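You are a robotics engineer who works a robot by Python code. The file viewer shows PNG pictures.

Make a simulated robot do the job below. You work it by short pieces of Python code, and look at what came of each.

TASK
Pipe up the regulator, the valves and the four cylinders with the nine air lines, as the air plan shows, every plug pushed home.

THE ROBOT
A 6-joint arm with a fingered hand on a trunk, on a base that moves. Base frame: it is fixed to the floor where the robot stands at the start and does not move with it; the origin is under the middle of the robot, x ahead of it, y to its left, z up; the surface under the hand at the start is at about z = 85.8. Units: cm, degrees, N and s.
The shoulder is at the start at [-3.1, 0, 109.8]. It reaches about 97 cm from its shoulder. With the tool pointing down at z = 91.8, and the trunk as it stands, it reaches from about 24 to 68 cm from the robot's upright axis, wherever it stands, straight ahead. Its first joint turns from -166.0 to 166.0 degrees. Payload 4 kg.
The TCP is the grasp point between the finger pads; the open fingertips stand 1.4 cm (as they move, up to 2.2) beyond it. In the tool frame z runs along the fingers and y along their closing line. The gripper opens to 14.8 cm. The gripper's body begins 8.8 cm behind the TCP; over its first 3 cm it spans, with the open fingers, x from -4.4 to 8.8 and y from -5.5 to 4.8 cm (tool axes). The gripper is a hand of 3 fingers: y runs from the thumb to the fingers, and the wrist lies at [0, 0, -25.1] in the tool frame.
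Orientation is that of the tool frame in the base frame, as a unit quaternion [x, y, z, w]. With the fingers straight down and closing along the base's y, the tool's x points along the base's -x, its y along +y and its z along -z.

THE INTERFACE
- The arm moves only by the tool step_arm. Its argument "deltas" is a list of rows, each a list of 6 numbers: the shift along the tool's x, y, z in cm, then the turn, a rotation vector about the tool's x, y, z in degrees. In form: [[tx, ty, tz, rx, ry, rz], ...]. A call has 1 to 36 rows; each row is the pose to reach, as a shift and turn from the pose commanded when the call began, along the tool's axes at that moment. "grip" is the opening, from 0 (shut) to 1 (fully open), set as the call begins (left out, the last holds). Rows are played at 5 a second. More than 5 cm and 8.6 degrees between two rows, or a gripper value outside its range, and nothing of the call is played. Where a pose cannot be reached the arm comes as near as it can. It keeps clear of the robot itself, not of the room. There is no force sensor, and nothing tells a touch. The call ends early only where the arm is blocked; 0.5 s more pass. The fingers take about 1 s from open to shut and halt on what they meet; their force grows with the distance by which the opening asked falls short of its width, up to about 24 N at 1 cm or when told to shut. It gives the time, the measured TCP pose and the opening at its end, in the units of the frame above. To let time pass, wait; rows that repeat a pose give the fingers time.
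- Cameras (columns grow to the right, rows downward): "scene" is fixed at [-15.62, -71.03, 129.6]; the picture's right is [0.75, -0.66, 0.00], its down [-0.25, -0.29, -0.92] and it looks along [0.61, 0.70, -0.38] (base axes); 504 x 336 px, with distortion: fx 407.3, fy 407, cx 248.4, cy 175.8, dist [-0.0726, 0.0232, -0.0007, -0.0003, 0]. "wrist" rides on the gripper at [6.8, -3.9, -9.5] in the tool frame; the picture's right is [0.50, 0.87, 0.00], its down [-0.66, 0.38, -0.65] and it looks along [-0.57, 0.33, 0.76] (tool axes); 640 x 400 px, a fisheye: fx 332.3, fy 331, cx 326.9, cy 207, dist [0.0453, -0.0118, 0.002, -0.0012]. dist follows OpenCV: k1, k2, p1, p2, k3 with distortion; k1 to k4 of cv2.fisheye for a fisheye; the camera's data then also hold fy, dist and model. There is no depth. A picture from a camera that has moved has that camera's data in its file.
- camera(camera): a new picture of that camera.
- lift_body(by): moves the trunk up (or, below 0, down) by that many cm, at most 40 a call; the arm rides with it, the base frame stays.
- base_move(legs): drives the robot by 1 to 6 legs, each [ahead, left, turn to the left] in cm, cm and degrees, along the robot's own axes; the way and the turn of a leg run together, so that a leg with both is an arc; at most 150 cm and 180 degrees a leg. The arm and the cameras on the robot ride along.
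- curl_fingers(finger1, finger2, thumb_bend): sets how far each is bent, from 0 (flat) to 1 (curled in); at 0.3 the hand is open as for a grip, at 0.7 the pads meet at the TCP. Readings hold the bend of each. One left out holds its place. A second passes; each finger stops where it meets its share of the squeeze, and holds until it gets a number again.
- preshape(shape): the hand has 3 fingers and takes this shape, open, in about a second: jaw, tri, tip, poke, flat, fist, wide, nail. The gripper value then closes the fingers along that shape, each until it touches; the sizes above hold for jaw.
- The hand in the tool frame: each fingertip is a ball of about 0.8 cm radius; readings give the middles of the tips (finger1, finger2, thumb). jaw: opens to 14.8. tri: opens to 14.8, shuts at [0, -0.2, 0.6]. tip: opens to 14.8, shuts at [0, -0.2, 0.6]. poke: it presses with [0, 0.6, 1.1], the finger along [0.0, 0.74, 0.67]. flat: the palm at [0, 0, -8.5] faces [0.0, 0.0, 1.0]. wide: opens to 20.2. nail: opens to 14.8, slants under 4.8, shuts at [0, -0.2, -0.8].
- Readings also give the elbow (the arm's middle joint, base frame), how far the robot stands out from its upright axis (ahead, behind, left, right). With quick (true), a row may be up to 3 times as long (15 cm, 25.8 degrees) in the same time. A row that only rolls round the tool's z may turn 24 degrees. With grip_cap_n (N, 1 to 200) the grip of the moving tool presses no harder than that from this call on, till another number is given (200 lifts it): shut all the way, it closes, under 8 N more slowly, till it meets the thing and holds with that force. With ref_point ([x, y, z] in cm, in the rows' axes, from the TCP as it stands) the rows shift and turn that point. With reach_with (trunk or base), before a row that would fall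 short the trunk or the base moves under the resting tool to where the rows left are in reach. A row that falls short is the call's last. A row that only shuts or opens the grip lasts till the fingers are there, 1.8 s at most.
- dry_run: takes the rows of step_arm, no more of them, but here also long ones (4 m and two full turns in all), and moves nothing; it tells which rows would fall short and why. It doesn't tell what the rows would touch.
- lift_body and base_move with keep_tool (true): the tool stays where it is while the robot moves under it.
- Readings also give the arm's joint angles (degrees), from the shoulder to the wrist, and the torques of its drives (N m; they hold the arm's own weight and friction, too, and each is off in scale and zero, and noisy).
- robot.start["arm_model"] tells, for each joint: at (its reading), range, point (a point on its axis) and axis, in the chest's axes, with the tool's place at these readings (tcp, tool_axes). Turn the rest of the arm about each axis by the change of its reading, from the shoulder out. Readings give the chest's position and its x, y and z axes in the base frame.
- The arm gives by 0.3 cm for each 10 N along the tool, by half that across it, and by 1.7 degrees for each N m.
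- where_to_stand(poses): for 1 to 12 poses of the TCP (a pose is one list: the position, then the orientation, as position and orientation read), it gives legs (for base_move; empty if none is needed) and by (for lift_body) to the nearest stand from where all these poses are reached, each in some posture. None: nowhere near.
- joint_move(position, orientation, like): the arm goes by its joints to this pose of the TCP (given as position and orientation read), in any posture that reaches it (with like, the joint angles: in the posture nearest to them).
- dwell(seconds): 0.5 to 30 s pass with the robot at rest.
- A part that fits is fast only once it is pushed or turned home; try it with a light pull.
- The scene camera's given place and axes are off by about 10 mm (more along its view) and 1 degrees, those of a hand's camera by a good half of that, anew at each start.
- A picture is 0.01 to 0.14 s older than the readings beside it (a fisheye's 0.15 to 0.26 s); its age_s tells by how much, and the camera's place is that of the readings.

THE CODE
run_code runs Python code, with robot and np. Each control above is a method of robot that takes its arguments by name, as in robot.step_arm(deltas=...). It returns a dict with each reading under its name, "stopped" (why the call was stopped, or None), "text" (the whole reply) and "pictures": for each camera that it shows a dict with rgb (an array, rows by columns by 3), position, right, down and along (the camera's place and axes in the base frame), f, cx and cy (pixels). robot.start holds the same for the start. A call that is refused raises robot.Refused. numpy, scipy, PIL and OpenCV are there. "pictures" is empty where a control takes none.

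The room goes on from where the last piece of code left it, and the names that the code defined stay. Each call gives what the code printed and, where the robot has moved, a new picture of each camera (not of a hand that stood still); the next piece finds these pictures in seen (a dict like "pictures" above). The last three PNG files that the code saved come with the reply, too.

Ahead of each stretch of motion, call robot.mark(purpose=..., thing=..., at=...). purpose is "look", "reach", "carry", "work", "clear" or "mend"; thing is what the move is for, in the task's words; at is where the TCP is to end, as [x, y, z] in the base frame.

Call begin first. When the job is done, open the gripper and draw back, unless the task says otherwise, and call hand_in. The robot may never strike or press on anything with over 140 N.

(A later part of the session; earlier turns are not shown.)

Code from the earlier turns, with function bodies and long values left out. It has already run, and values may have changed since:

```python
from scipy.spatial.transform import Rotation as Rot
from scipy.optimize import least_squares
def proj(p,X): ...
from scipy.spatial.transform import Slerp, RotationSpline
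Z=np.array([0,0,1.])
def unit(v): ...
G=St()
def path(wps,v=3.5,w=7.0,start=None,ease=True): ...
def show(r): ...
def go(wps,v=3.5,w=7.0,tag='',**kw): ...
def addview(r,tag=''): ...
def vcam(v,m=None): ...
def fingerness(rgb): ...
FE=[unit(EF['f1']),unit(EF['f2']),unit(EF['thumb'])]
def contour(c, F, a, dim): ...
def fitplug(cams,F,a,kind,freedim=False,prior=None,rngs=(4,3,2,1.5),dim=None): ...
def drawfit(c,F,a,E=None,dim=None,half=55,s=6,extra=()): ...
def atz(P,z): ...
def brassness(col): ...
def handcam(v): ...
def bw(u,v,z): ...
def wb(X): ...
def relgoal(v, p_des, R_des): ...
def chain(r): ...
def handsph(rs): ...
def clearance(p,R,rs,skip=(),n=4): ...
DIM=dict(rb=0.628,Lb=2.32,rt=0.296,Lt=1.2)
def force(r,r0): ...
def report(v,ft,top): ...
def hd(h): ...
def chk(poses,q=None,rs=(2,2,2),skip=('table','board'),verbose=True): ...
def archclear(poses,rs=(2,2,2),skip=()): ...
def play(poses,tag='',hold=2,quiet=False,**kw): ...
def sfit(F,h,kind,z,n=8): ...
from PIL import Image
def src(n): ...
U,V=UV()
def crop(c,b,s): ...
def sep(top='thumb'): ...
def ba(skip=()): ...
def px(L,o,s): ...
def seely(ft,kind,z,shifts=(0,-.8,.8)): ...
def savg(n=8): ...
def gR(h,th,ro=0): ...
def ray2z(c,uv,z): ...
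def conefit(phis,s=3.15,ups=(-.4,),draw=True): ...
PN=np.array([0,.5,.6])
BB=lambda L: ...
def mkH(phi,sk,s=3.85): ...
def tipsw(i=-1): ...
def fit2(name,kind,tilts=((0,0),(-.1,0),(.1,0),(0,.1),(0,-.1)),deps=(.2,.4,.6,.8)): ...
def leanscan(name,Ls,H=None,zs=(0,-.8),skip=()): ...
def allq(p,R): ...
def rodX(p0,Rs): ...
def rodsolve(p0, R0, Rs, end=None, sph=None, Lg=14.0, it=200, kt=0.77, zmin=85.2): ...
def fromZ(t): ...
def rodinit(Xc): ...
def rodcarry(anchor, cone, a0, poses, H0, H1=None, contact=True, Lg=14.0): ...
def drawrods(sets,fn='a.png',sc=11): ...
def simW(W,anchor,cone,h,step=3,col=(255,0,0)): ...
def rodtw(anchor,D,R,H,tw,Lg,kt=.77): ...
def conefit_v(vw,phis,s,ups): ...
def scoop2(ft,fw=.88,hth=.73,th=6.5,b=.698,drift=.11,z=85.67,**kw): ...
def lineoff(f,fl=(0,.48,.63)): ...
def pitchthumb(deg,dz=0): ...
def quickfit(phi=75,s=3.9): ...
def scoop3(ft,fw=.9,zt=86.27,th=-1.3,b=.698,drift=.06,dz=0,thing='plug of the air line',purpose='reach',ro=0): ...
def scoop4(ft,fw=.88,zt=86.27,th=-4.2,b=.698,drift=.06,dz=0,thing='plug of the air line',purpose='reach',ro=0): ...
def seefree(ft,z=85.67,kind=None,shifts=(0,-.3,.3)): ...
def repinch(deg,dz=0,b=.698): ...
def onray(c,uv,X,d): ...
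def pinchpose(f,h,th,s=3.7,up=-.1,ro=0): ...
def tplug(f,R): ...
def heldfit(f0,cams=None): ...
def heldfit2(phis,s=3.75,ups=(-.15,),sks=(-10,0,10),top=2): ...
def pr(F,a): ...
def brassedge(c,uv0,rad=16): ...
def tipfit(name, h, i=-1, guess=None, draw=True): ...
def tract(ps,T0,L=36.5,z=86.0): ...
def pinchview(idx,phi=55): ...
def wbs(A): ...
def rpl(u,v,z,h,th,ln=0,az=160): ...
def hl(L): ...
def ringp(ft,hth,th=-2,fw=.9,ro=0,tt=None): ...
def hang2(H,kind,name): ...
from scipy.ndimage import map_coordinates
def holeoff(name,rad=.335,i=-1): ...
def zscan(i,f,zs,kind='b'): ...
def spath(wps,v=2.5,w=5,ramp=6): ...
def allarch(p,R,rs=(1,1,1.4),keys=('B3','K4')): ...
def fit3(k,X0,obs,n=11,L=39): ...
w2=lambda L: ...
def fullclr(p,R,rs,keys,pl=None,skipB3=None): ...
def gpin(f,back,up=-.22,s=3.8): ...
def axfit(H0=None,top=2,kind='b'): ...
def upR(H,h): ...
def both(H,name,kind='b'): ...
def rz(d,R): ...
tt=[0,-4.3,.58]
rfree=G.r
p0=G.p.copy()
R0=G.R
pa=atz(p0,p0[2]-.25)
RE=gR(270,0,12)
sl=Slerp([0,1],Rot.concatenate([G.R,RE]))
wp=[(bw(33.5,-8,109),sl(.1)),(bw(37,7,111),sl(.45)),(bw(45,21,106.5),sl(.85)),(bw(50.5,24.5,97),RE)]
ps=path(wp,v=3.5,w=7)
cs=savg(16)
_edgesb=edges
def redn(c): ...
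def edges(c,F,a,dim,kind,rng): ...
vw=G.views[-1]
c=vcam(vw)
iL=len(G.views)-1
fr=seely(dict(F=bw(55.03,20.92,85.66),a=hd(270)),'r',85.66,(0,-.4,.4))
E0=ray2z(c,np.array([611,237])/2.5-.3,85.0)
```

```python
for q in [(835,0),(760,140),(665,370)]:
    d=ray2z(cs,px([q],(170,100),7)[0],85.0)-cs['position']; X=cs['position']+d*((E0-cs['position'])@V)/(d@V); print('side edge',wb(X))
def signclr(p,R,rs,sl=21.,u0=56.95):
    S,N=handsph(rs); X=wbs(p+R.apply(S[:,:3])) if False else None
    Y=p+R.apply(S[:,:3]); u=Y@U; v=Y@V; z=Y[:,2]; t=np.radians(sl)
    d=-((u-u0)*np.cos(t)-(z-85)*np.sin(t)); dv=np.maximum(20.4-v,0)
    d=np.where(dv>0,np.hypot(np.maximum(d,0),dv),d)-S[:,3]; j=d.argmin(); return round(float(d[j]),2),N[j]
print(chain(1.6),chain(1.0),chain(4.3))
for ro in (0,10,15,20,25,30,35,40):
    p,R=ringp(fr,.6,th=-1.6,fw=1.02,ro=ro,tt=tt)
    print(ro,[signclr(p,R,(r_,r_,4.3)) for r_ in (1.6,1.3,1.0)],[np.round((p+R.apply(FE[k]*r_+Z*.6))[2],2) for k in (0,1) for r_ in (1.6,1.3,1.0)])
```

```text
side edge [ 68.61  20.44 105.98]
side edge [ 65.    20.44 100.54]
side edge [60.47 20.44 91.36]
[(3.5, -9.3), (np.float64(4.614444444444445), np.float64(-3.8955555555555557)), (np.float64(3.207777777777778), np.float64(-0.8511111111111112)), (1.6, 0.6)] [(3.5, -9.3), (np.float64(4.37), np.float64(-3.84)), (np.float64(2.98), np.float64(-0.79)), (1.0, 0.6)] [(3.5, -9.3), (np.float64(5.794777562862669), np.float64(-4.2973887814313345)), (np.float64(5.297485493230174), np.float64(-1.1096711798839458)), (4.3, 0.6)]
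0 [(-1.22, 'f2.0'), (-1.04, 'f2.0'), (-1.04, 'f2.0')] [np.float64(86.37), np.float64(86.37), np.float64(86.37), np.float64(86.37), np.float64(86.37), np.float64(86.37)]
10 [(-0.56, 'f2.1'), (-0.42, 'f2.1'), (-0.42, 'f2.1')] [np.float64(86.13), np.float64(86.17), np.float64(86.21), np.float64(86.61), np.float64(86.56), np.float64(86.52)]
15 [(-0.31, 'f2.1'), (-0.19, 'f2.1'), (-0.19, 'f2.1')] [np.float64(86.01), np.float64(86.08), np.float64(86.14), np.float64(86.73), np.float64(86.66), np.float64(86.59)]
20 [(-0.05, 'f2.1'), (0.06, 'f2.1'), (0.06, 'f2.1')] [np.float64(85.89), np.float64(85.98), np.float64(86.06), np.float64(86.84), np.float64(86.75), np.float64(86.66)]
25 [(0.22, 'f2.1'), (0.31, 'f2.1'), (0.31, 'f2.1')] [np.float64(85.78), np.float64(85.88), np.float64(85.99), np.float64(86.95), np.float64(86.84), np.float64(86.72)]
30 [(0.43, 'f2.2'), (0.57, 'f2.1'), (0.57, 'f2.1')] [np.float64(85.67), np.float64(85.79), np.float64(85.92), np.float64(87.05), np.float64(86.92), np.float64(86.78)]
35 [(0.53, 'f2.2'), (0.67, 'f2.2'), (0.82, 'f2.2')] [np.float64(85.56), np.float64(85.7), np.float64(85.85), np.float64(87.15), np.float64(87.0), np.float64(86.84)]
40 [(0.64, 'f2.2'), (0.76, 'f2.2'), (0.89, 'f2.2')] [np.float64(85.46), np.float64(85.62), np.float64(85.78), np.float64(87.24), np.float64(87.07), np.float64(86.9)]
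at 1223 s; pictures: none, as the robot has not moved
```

```python
for ro in (15,18,20,22):
    p,R=ringp(fr,.6,th=-1.6,fw=1.02,ro=ro,tt=tt); print(ro,[signclr(p,R,(r_,r_,4.3),26) for r_ in (1.6,1.0)],[x for x in clearance(p,R,(1.6,1.6,4.3),skip=('table','sign'),n=3)])
RO=20
pH,RH=ringp(fr,3.2,th=-1.6,fw=1.02,ro=RO,tt=tt)
ps=path([(pH+bw(-1.2,0,2.6),RH),(pH,RH)],v=2.0,w=5); chk(ps,skip=('table','board','sign')); print([signclr(p,R,(1.6,1.6,4.3),26)[0] for p,R in ps],[clearance(p,R,(1.6,1.6,4.3),skip=('table','sign','board'),n=1)[0][0] for p,R in ps])
r=robot.curl_fingers(finger1=.66,finger2=.66,thumb_bend=.513)
robot.mark(purpose='reach',thing='near plug of the red air line',at=pH.tolist())
play(ps,tag='hover',hold=2)
fr=seely(fr,'r',85.66,(0,-.4,.4)); zscan(-1,fr,(85.4,85.55,85.66,85.8),'r')
```

```text
15 [(-0.01, 'f2.1'), (0.1, 'f2.1')] [(-0.02, 'th.2', 'board'), (0.86, 'th.1', 'REG'), (1.09, 'th.0', 'knob')]
18 [(0.15, 'f2.1'), (0.25, 'f2.1')] [(-0.02, 'th.2', 'board'), (0.85, 'th.1', 'REG'), (1.11, 'th.0', 'knob')]
20 [(0.26, 'f2.1'), (0.35, 'f2.1')] [(-0.02, 'th.2', 'board'), (0.84, 'th.1', 'REG'), (1.14, 'th.0', 'knob')]
22 [(0.37, 'f2.1'), (0.45, 'f2.1')] [(-0.02, 'th.2', 'board'), (0.83, 'th.1', 'REG'), (1.18, 'th.0', 'knob')]
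rows 6 end q [-17.  43.   0.  98. -29.  18. -37.] min margin [146.  75.  99.  46. 135.  84. 121.] min q6 18 max step 6 err 0.01 clear ((1.94, 'th.0', 'knob'), 5)
[7.53, 6.09, 4.71, 3.36, 1.99, 1.4] [4.34, 3.08, 2.13, 1.66, 1.21, 1.14]
t 1225.8 pos [58.33, 14.85, 89.48] err [ 0.09  0.12 -0.03] rot err [0.05 0.12 0.01] gap 3.75 stopped None
  tips [[1.39, 0.91, 0.65], [-1.31, 0.81, 0.6], [-0.03, -4.29, 0.59]] bend [0.66, 0.66, 0.51] 
  q [-17.1, 43.1, 0.0, 97.9, -28.7, 18.3, -37.4] tau [-0.52, -22.26, -0.02, -5.2, -0.21, -0.37, 0.08]
lying [55.23 20.96 85.56] heading -90.4 phi 91.9 skew -0.1 | along -4.29 up 3.11 side 1.12 n [65] rms 0.64
85.4 [64] 0.539 [55.37 20.99 85.4 ] phi 91.7 skew -0.1 | along -4.27 up 3.29 side 1.05 n [64] rms 0.54
85.55 [65] 0.546 [55.24 20.96 85.55] phi 91.6 skew -0.1 | along -4.30 up 3.10 side 1.13 n [65] rms 0.55
85.66 [63] 0.708 [55.14 20.95 85.66] phi 91.6 skew -0.2 | along -4.32 up 2.96 side 1.19 n [63] rms 0.71
85.8 [60] 1.073 [55.01 20.91 85.8 ] phi 91.6 skew -0.1 | along -4.35 up 2.79 side 1.26 n [60] rms 1.07
at 1226 s; pictures: scene, wrist, a.png
```

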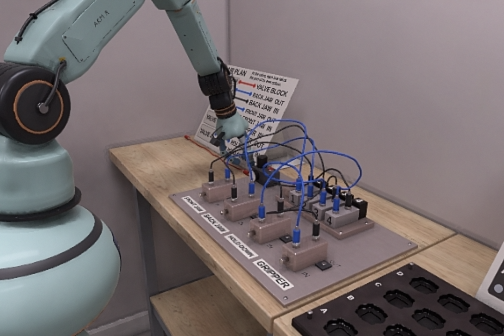

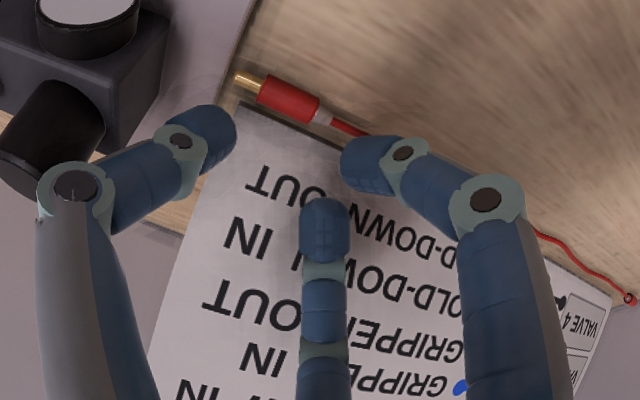

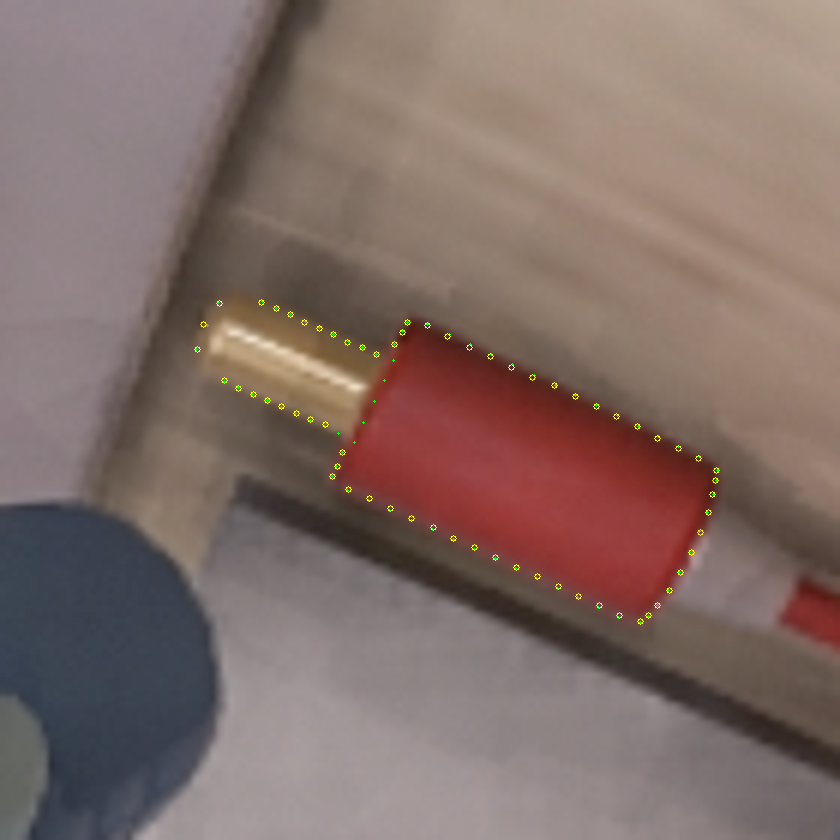

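```python
def biasfit(vw,f,kind):
    c=vcam(vw); F,a=f['F'].copy(),unit(atz(f['a'],0)); x=np.zeros(6)
    for it in range(3):
        E=edges(c,F,a,DIM,kind,2); Lb=contour(c,F,a,DIM)[2]; isb=np.array([Lb[q[0]][0]=='body' for q in E])
        def g(x):
            a_=Rot.from_euler('z',x[3]).apply(a); uv=proj(c,contour(c,F+x[:3],a_,DIM)[0][[q[0] for q in E]])
            return (np.einsum('ij,ij->i',uv-np.array([q[1] for q in E]),np.array([q[2] for q in E]))+np.where(isb,x[4],x[5]))/np.array([q[3] for q in E])
        so=least_squares(g,np.zeros(6),loss='soft_l1'); F=F+so.x[:3]; a=Rot.from_euler('z',so.x[3]).apply(a)
    sd=np.sqrt(np.diag(np.linalg.inv(so.jac.T@so.jac)))*np.sqrt(np.mean(so.fun**2))
    print(wb(F),'bias',np.round(so.x[4:],2),'sd',np.round(sd[:3],2),'rms %.2f'%np.sqrt(np.mean(so.fun**2)),len(E)); return dict(F=F,a=a)
biasfit(G.views[-1],fr,'r'); biasfit(G.views[iL],dict(F=bw(55.2,20.93,85.65),a=fr['a']),'r')
ih=[j for j,v in enumerate(G.views) if v['tag']=='low'][-1]; biasfit(G.views[ih],dict(F=bw(51.26,-24.47,86.43),a=hd(162.6)),'b'); biasfit(G.views[ih-1],dict(F=bw(51.14,-24.37,86.43),a=hd(162.6)),'b')
print(G.views[iL].get('d'),G.views[-1].get('d'))
fs=sfit(fr['F'],270,'r',85.6)
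```

```text
[55.08 20.94 85.72] bias [-0.46 -0.25] sd [0.02 0.   0.02] rms 0.42 64
[54.62 20.89 86.51] bias [-0.64 -0.46] sd [0.09 0.01 0.13] rms 0.53 68
[ 51.26 -24.53  86.31] bias [0.18 0.01] sd [0.   0.03 0.05] rms 0.46 54
[ 51.14 -24.37  86.43] bias [-0.03 -0.04] sd [0.   0.02 0.04] rms 0.54 57
[-0.02 -0.01 -0.   -0.01  0.01 -0.02] None
scene: F [55.53 21.51 85.6 ] heading -99 [36] 0.21
at 1226 s; pictures: c.png
```

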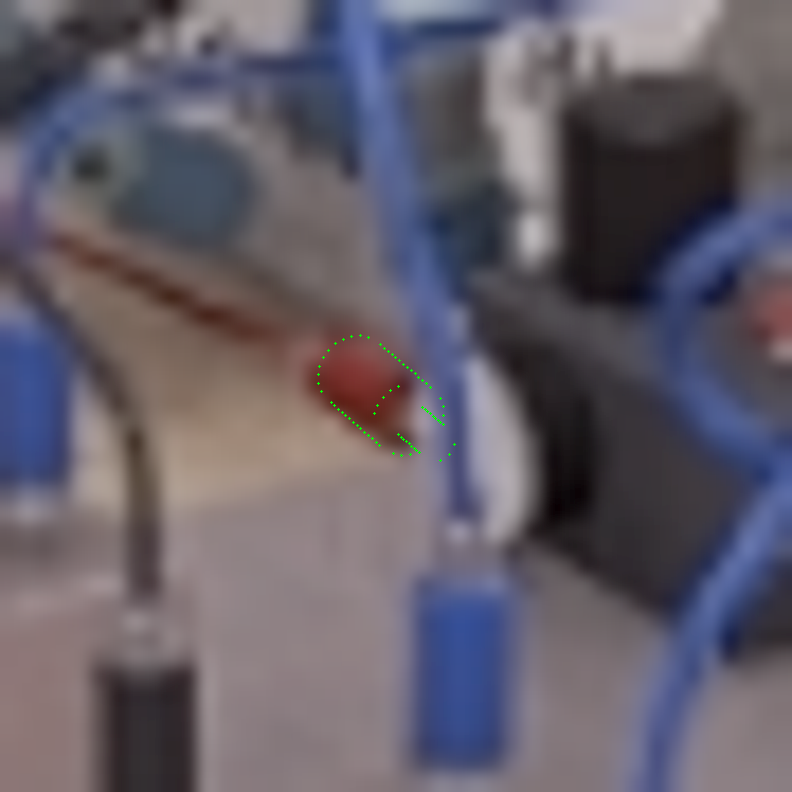

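```python
_edgesr=edges
def edges(c,F,a,dim,kind,rng):
    E=_edgesr(c,F,a,dim,kind,rng)
    if kind!='r': return E
    Lb=contour(c,F,a,dim)[2]; return [(i,u+n*(.38 if Lb[i][0]=='body' else .2),n,w) for i,u,n,w in E]
fr=seely(fr,'r',85.66,(0,))
g=relgoal(G.views[-1],*ringp(fr,1.6,th=-1.6,fw=1.02,ro=RO,tt=tt))
go([g],v=.8,w=4,tag='low',quiet=True); fr=seely(fr,'r',85.66,(0,-.3,.3)); zscan(-1,fr,(85.5,85.66,85.8),'r'); biasfit(G.views[-1],fr,'r'); print(np.round(tipsw()[:,2],2),[wb(t) for t in tipsw()])
```

```text
lying [55.11 20.95 85.69] heading -91.0 phi 92.5 skew 0.2 | along -4.28 up 3.00 side 1.17 n [65] rms 0.32
lying [55.07 20.89 85.72] heading -91.7 phi 92.6 skew 0.4 | along -4.11 up 1.76 side 0.52 n [63] rms 0.59
85.5 [62] 1.054 [55.3  20.94 85.5 ] phi 91.6 skew 0.2 | along -4.08 up 1.97 side 0.39 n [62] rms 1.05
85.66 [62] 0.718 [55.13 20.9  85.66] phi 91.5 skew -0.1 | along -4.13 up 1.75 side 0.52 n [62] rms 0.72
85.8 [58] 0.509 [54.98 20.86 85.8 ] phi 91.4 skew -0.5 | along -4.17 up 1.56 side 0.64 n [58] rms 0.51
[55.12 20.89 85.67] bias [0.2  0.26] sd [0.04 0.   0.04] rms 0.66 64
[87.   87.96 87.41] [array([53.82, 25.1 , 87.  ]), array([56.33, 24.96, 87.96]), array([55.09, 19.88, 87.41])]
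at 1227 s; pictures: scene, wrist, a.png
```

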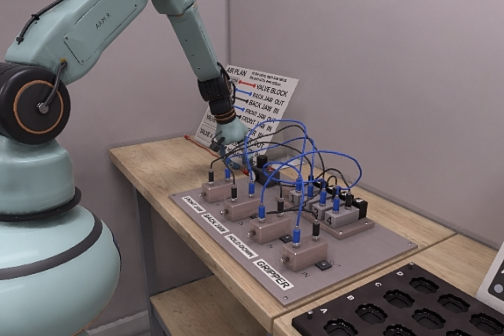

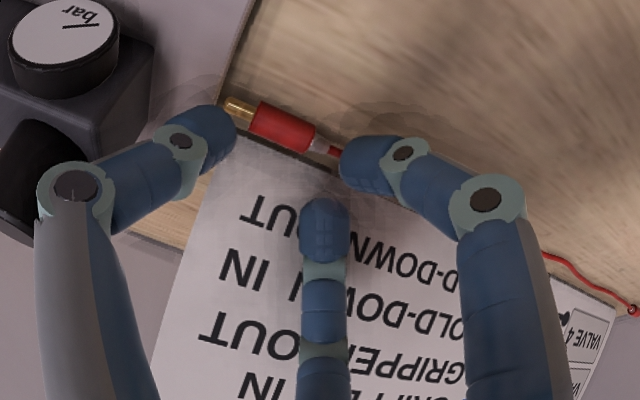

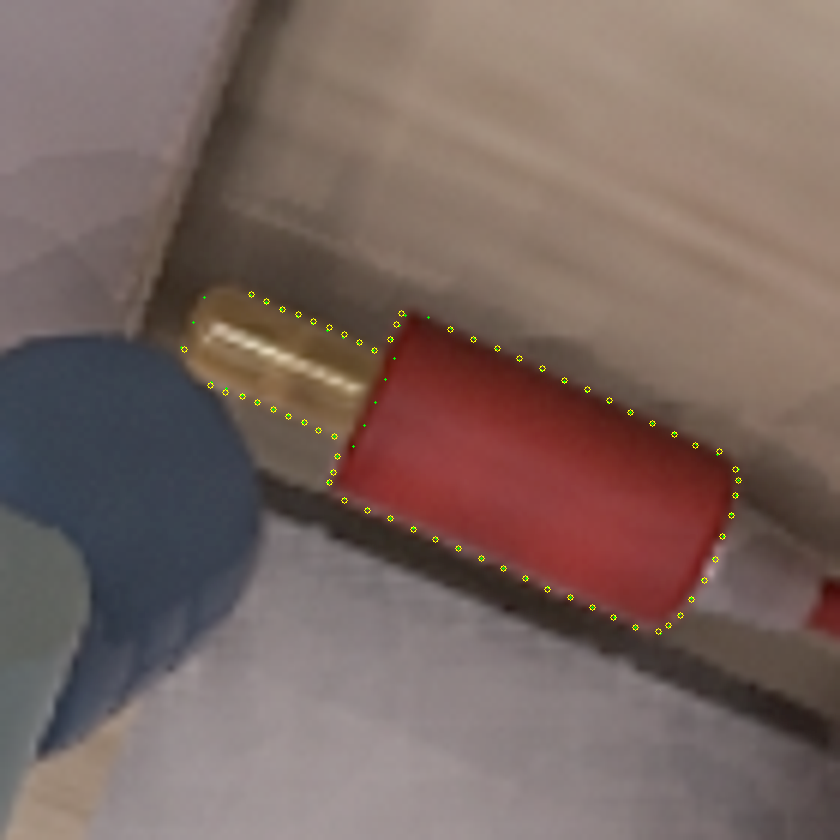

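```python
fr=dict(F=bw(55.11,20.89,85.67),a=hd(269.4)); G.views[-1]['tips'][2]=[0,-4.3,.58]; rfree=G.r
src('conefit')
Hs=scoop4(fr,fw=.96,th=-1.6,b=.70,dz=0,ro=RO,drift=.03,thing='near plug of the red air line'); Image.open('a.png').save('b.png'); pinchview([472,-1],phi=78); print(force(G.r,rfree))
```

```text
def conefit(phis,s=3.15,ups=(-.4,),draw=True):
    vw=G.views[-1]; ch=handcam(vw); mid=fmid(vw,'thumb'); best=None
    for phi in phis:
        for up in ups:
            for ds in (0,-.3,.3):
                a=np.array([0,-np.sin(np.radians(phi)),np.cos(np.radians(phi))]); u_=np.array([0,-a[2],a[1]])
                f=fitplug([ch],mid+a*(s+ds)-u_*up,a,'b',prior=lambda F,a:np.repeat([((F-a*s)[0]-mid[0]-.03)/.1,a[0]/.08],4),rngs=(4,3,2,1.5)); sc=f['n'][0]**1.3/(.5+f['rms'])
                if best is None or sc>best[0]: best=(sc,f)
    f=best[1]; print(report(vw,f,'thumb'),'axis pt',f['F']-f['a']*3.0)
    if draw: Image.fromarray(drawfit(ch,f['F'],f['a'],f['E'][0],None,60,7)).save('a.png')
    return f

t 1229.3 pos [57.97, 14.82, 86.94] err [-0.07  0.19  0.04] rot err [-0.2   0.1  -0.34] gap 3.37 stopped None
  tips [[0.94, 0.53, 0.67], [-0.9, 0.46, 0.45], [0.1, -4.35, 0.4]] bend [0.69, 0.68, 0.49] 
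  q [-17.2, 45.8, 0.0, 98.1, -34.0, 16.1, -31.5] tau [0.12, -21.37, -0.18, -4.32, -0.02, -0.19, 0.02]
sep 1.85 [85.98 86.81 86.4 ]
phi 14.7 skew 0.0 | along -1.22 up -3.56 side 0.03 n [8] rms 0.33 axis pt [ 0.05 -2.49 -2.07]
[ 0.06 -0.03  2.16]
at 1229 s; pictures: scene, wrist, b.png, a.png
```

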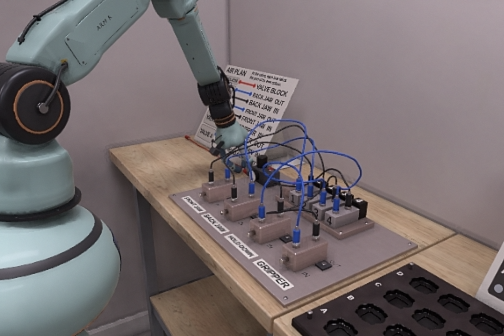

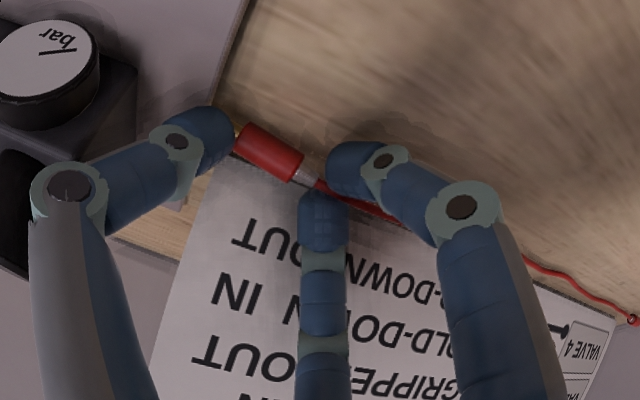

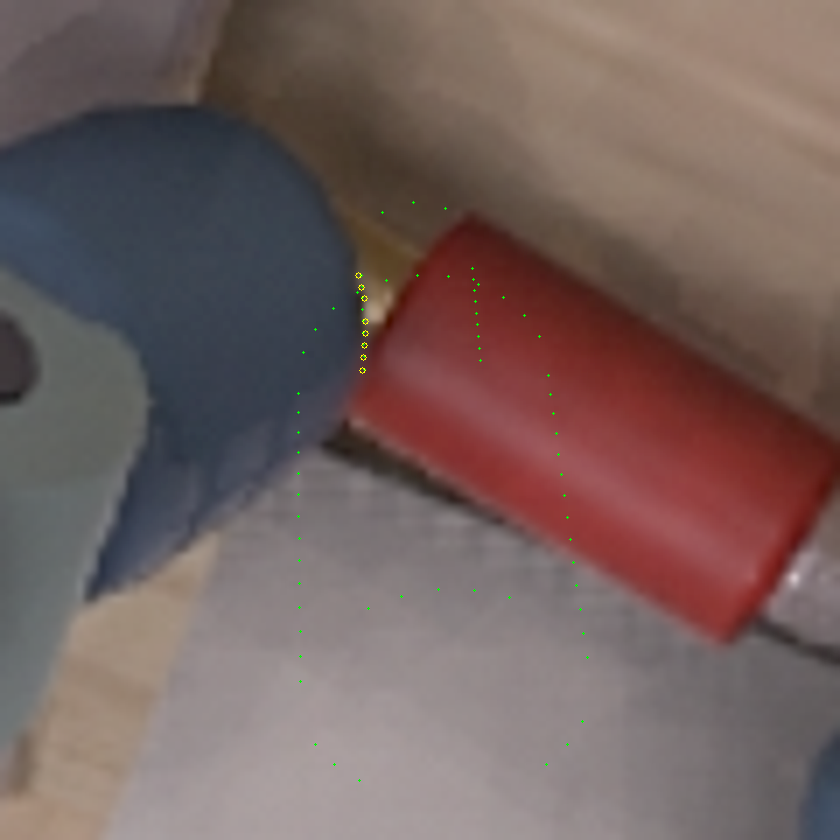

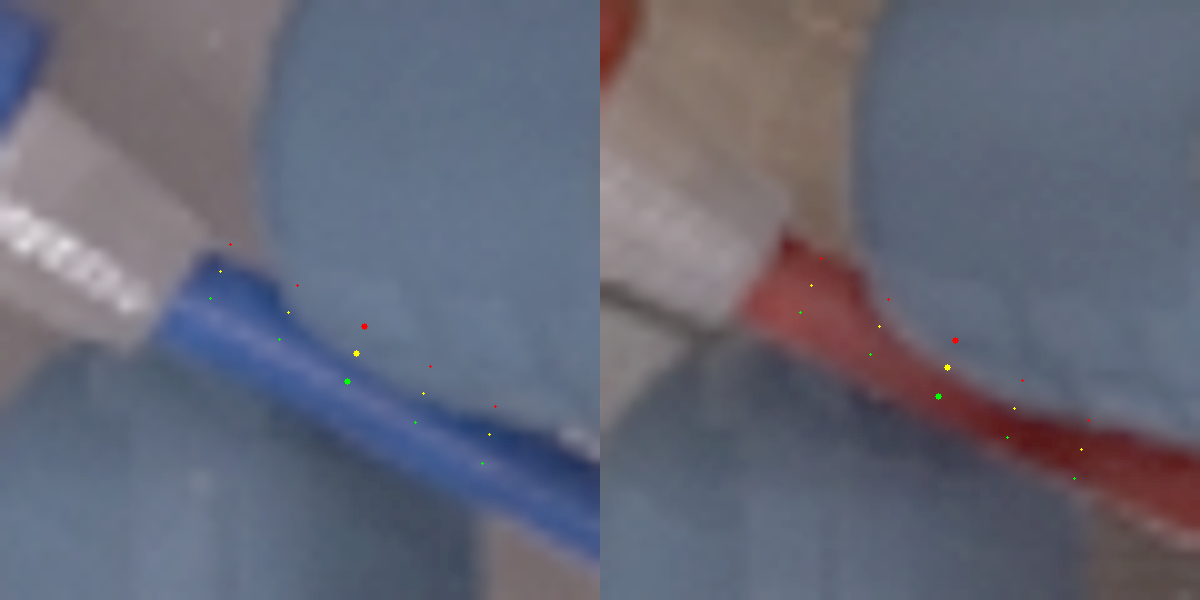

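```python
Hl=heldfit2((72,80),3.8)
pn=G.p+G.R.apply(PN); R1=gR(270,-1.6,6)
wp=[(G.p+bw(-.2,0,1.5),G.R),(pn+bw(-2.0,.3,4.2)-R1.apply(PN),Slerp([0,1],Rot.concatenate([G.R,R1]))(.5)),(pn+bw(-5.5,1.2,5.6)-R1.apply(PN),R1)]
ps=path(wp,v=1.1,w=3.5); print([signclr(p,R,(1.,1.,4.3),26)[0] for p,R in ps],[clearance(p,R,(1,1,4.3),skip=('table','sign','board'),n=1)[0][0] for p,R in ps])
robot.mark(purpose='carry',thing='near plug of the red air line',at=ps[-1][0].tolist())
play(ps,tag='lift',quiet=True,hold=1); print('sep',sep()); Hl=heldfit2((60,70,80),3.8)
Image.open('a.png').save('b.png'); pinchview([472,-1],phi=72)
```

```text
phi 79.5 skew 1.7 | along -4.01 up -0.15 side 0.02 n [46] rms 0.46
phi 79.5 skew 2.1 | along -4.01 up -0.17 side 0.02 n [45] rms 0.48
[0.8, 1.43, 2.14, 2.98, 3.89, 4.87, 5.86, 6.82, 7.24] [0.85, 1.08, 1.27, 1.62, 2.17, 2.84, 3.67, 4.56, 4.99]
sep 1.87
phi 79.9 skew -0.3 | along -4.02 up 0.03 side 0.04 n [44] rms 0.51
phi 79.7 skew -0.4 | along -4.02 up 0.02 side 0.05 n [43] rms 0.53
at 1232 s; pictures: scene, wrist, b.png, a.png
```

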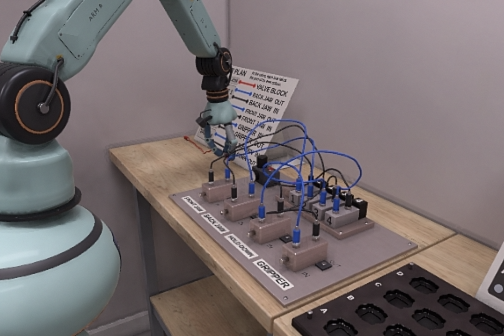

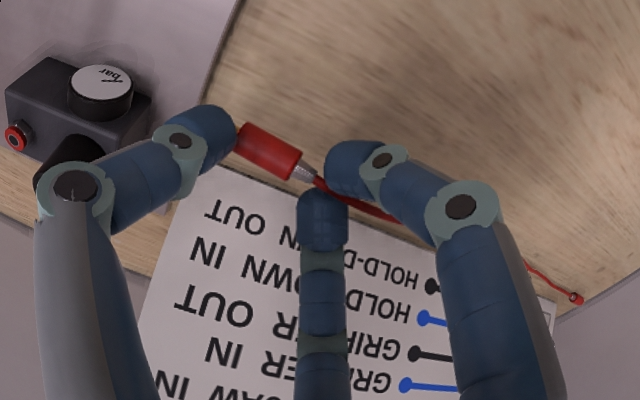

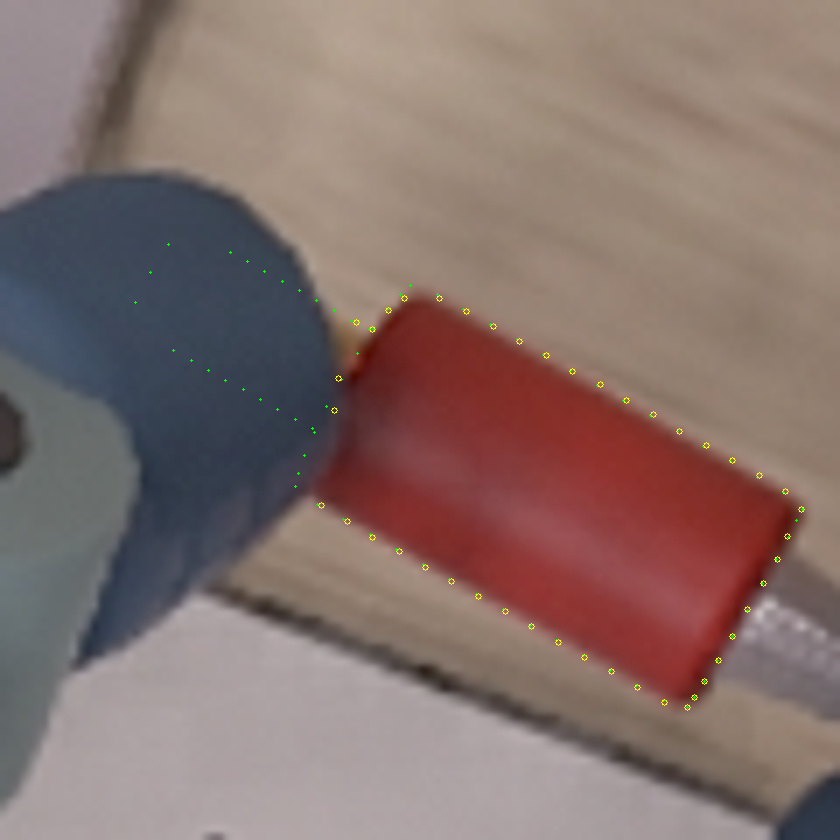

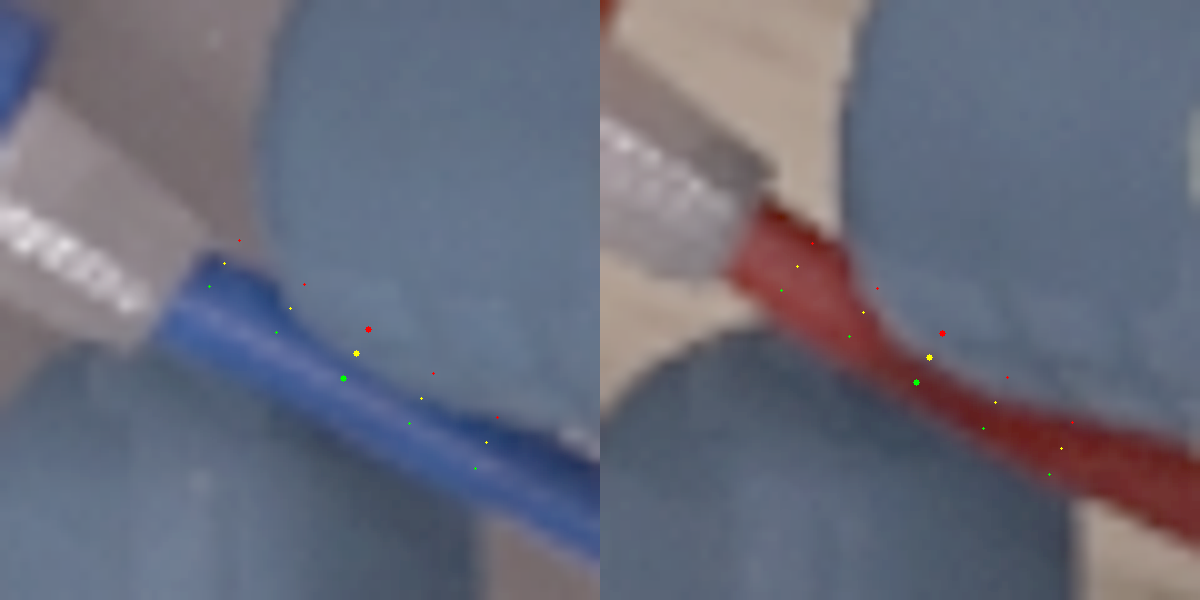

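```python
R2=gR(270,2,0); pn=bw(48.0,26.2,86.55); p2=pn-R2.apply(PN)
ps=path([(p2+Z*1.5,R2),(p2,R2)],v=1.0,w=3)
robot.mark(purpose='carry',thing='near plug of the red air line, to the open table for a deeper pinch',at=p2.tolist())
play(ps,tag='laid',quiet=True,hold=1)
r=robot.curl_fingers(finger1=.66,finger2=.66); G.r=r
pU=(G.p+Z*1.0,gR(270,-1.6,0))
robot.mark(purpose='reach',thing='near plug of the red air line',at=pU[0].tolist())
go([pU],v=.6,w=3,tag='low',hold=2); print(np.round(tipsw()[:,2],2))
fr=seely(dict(F=bw(48.0,22.2,85.66),a=hd(268)),'r',85.66,(0,-.4,.4)); biasfit(G.views[-1],fr,'r')
```

```text
t 1235.8 pos [51.76, 17.49, 88.07] err [ 0.16  0.09 -0.1 ] rot err [ 0.03  0.25 -0.2 ] gap 3.77 stopped None
  tips [[1.4, 0.77, 0.63], [-1.29, 0.77, 0.59], [-0.03, -4.26, 0.51]] bend [0.66, 0.66, 0.51] 
  q [-17.7, 45.2, 0.0, 92.9, 0.4, 37.3, -62.9] tau [-0.26, -21.76, 0.05, -5.67, 0.03, 0.02, 0.01]
[87.49 87.51 87.46]
lying [48.12 22.12 85.74] heading -87.3 phi 91.7 skew -2.9 | along -4.49 up 1.77 side 0.14 n [50] rms 0.58
[48.1  22.11 85.79] bias [0.03 0.53] sd [0.03 0.   0.05] rms 0.49 50
at 1236 s; pictures: scene, wrist, a.png
```

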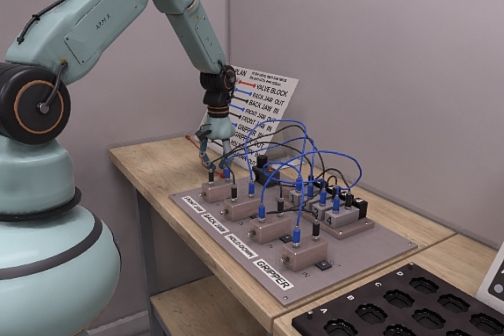

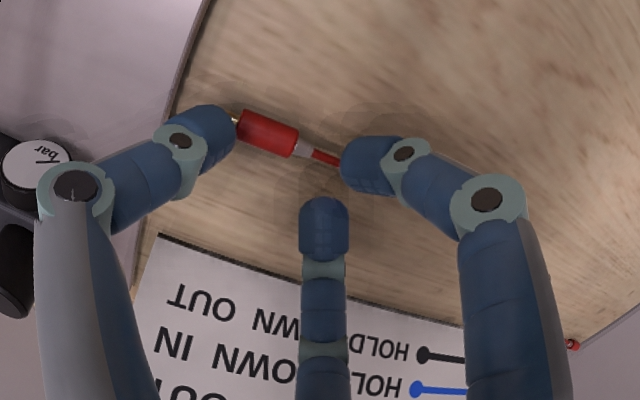

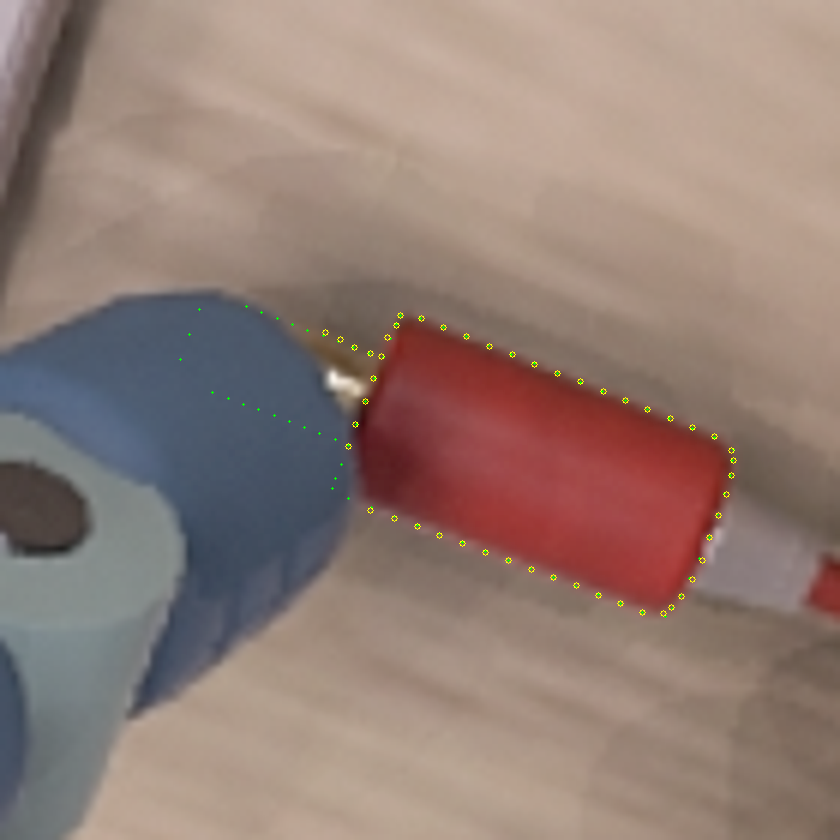

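```python
_cf=conefit
def conefit(phis,s=3.65,ups=(-.3,),draw=True): return heldfit2(phis,s,ups,sks=(0,),top=1)
fr=dict(F=bw(48.12,22.11,85.74),a=fr['a']); G.views[-1]['tips'][2]=[0,-4.3,.58]; rfree=G.r
Hs=scoop4(fr,fw=1.1,th=-3.0,b=.70,dz=0.02,ro=0,drift=.04,thing='near plug of the red air line'); Image.open('a.png').save('b.png'); pinchview([472,-1],phi=78); print(force(G.r,rfree))
```

```text
t 1238.4 pos [51.31, 16.93, 87.32] err [-0.02  0.06  0.15] rot err [ 0.12  0.21 -0.26] gap 3.24 stopped None
  tips [[0.81, 0.39, 0.75], [-0.94, 0.37, 0.72], [-0.02, -4.15, 0.48]] bend [0.69, 0.68, 0.49] 
  q [-16.7, 45.2, 0.0, 95.0, 2.8, 34.3, -68.8] tau [0.08, -21.47, -0.27, -5.04, 0.09, -0.12, 0.0]
sep 1.75 [86.47 86.51 86.5 ]
phi 89.6 skew 2.0 | along -3.78 up 0.34 side 0.04 n [48] rms 0.40
[-0.33 -0.23  1.57]
at 1239 s; pictures: scene, wrist, b.png, a.png
```

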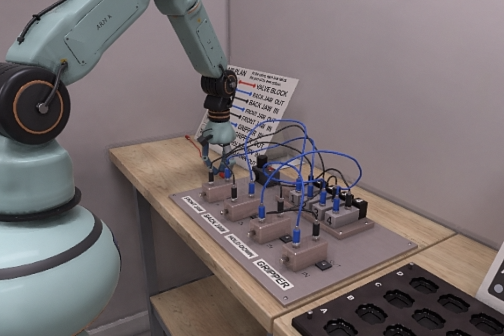

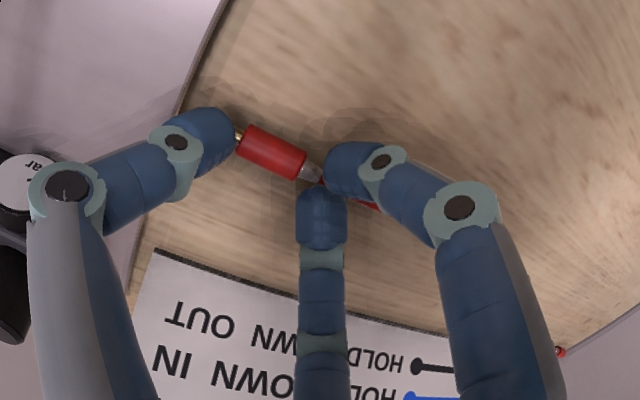

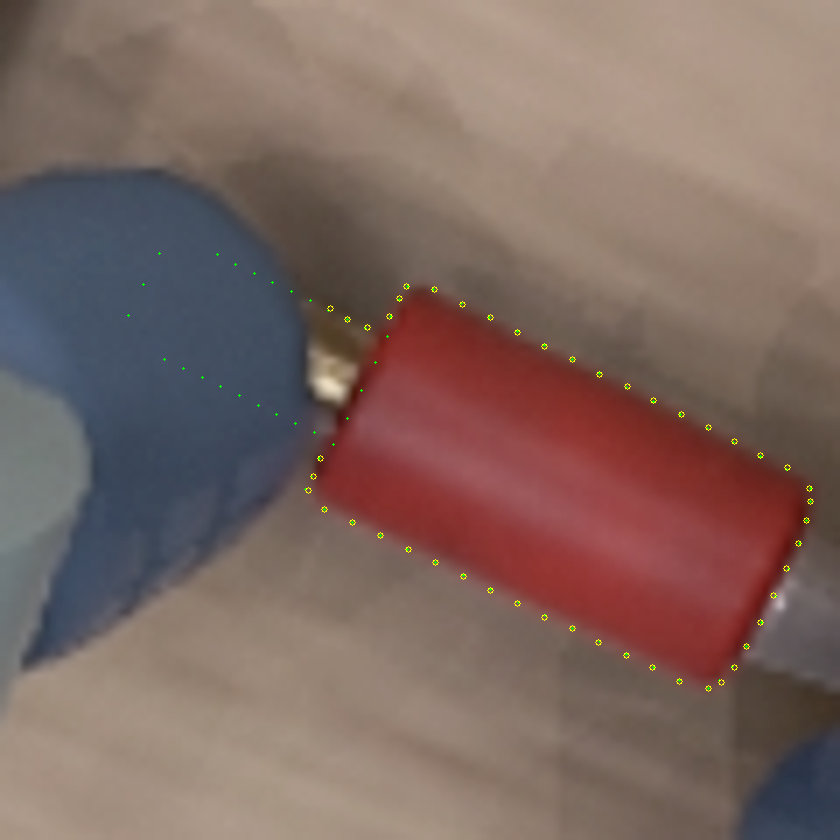

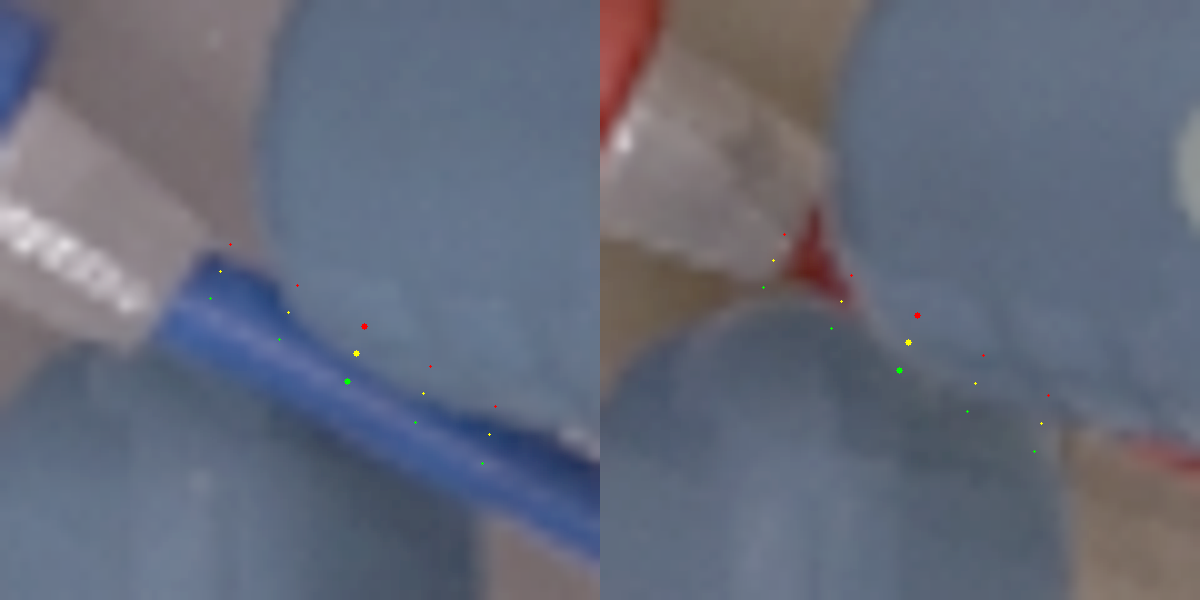

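```python
robot.mark(purpose='mend',thing='near plug of the red air line',at=(G.p-Z*.35).tolist())
r=robot.curl_fingers(finger1=.665,finger2=.665)
play([(G.p-Z*.2,G.R),(G.p-Z*.38,G.R)],tag='lower',hold=2); print(np.round(tipsw()[:,2],2),force(G.r,rfree))
vw=G.views[-1]; ch=handcam(vw); f=fitplug([ch],Hs['F'],mkH(80,0)['a'],'r',rngs=(6,4,3,2,1.5),prior=lambda F,a:np.repeat((F[0]-.05)/.15,3)); print(report(vw,f,'thumb')); Image.fromarray(drawfit(ch,f['F'],f['a'],f['E'][0],None,70,6)).save('a.png')
```

```text
t 1241.3 pos [51.38, 16.98, 86.97] err [0.05 0.11 0.18] rot err [-0.    0.1  -0.38] gap 3.78 stopped None
  tips [[1.35, 0.83, 0.64], [-1.37, 0.74, 0.59], [-0.05, -4.34, 0.58]] bend [0.66, 0.66, 0.51] 
  q [-16.7, 45.7, 0.0, 94.7, 2.6, 34.2, -68.5] tau [-1.16, -19.67, -0.27, -4.15, 0.07, -0.36, -0.02]
[86.35 86.4  86.15] [-0.77 -1.46  5.98]
phi 79.3 skew 2.6 | along -3.98 up -0.55 side -0.17 n [51] rms 0.48
at 1241 s; pictures: scene, wrist, a.png
```

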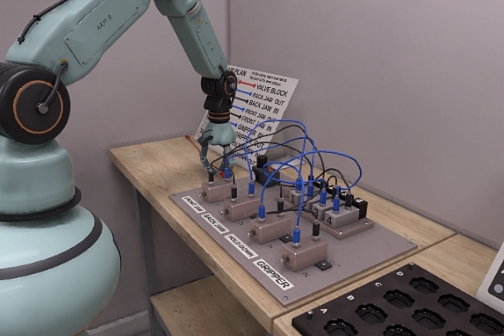

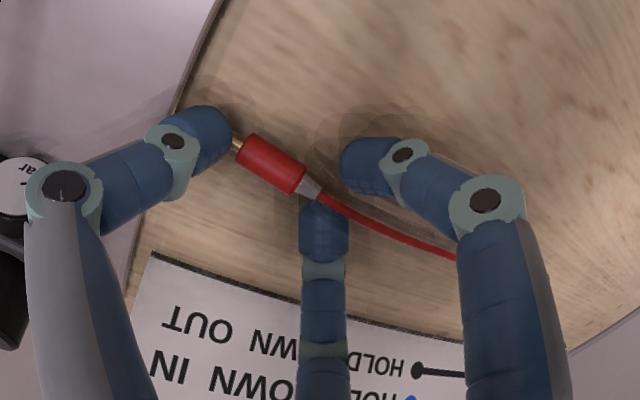

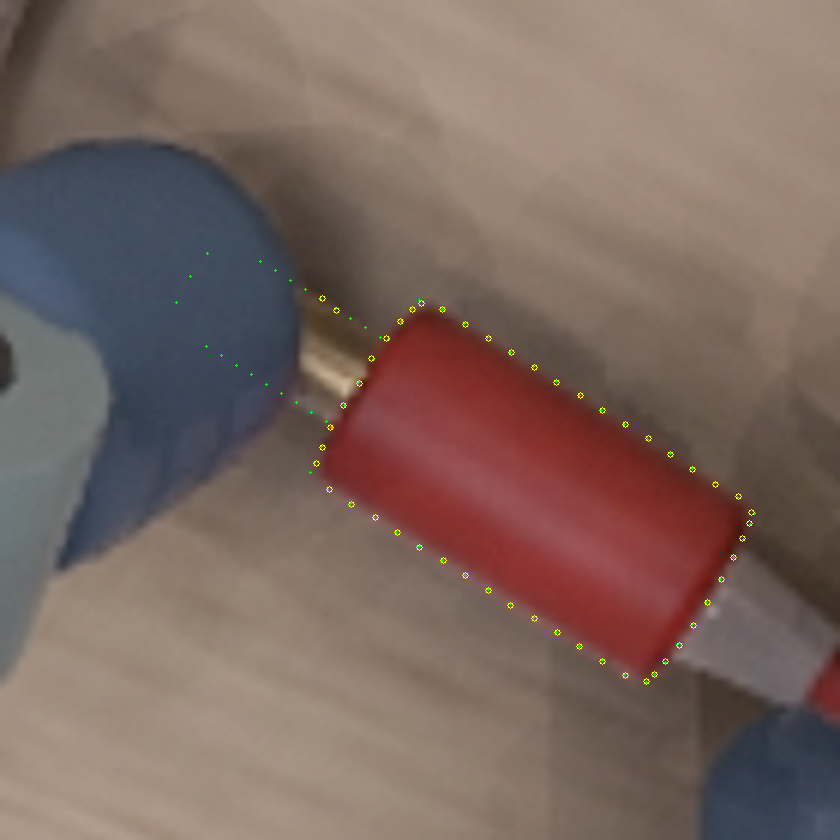

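```python
robot.mark(purpose='reach',thing='near plug of the red air line',at=G.p.tolist())
r=robot.curl_fingers(finger1=.70,finger2=.70); G.r=r; addview(r,'scoop'); show(r); print('sep',sep())
Hs=heldfit2((72,80),3.65,(-.4,),sks=(0,)); Image.open('a.png').save('b.png'); pinchview([472,-1],phi=78)
```

```text
t 1242.6 pos [51.37, 16.94, 86.95] err [0.04 0.07 0.16] rot err [-0.    0.1  -0.38] gap 3.49 stopped None
  tips [[0.9, 0.46, 0.6], [-0.93, 0.43, 0.66], [-0.03, -4.49, 0.65]] bend [0.69, 0.68, 0.51] 
  q [-16.7, 45.7, 0.0, 94.8, 2.7, 34.2, -68.6] tau [-1.19, -20.38, -0.06, -4.42, 0.18, -0.33, 0.05]
sep 1.83
phi 81.4 skew -2.8 | along -3.57 up -0.18 side 0.05 n [47] rms 0.41
phi 80.9 skew -3.1 | along -3.57 up -0.18 side 0.05 n [48] rms 0.45
at 1243 s; pictures: scene, wrist, b.png, a.png
```

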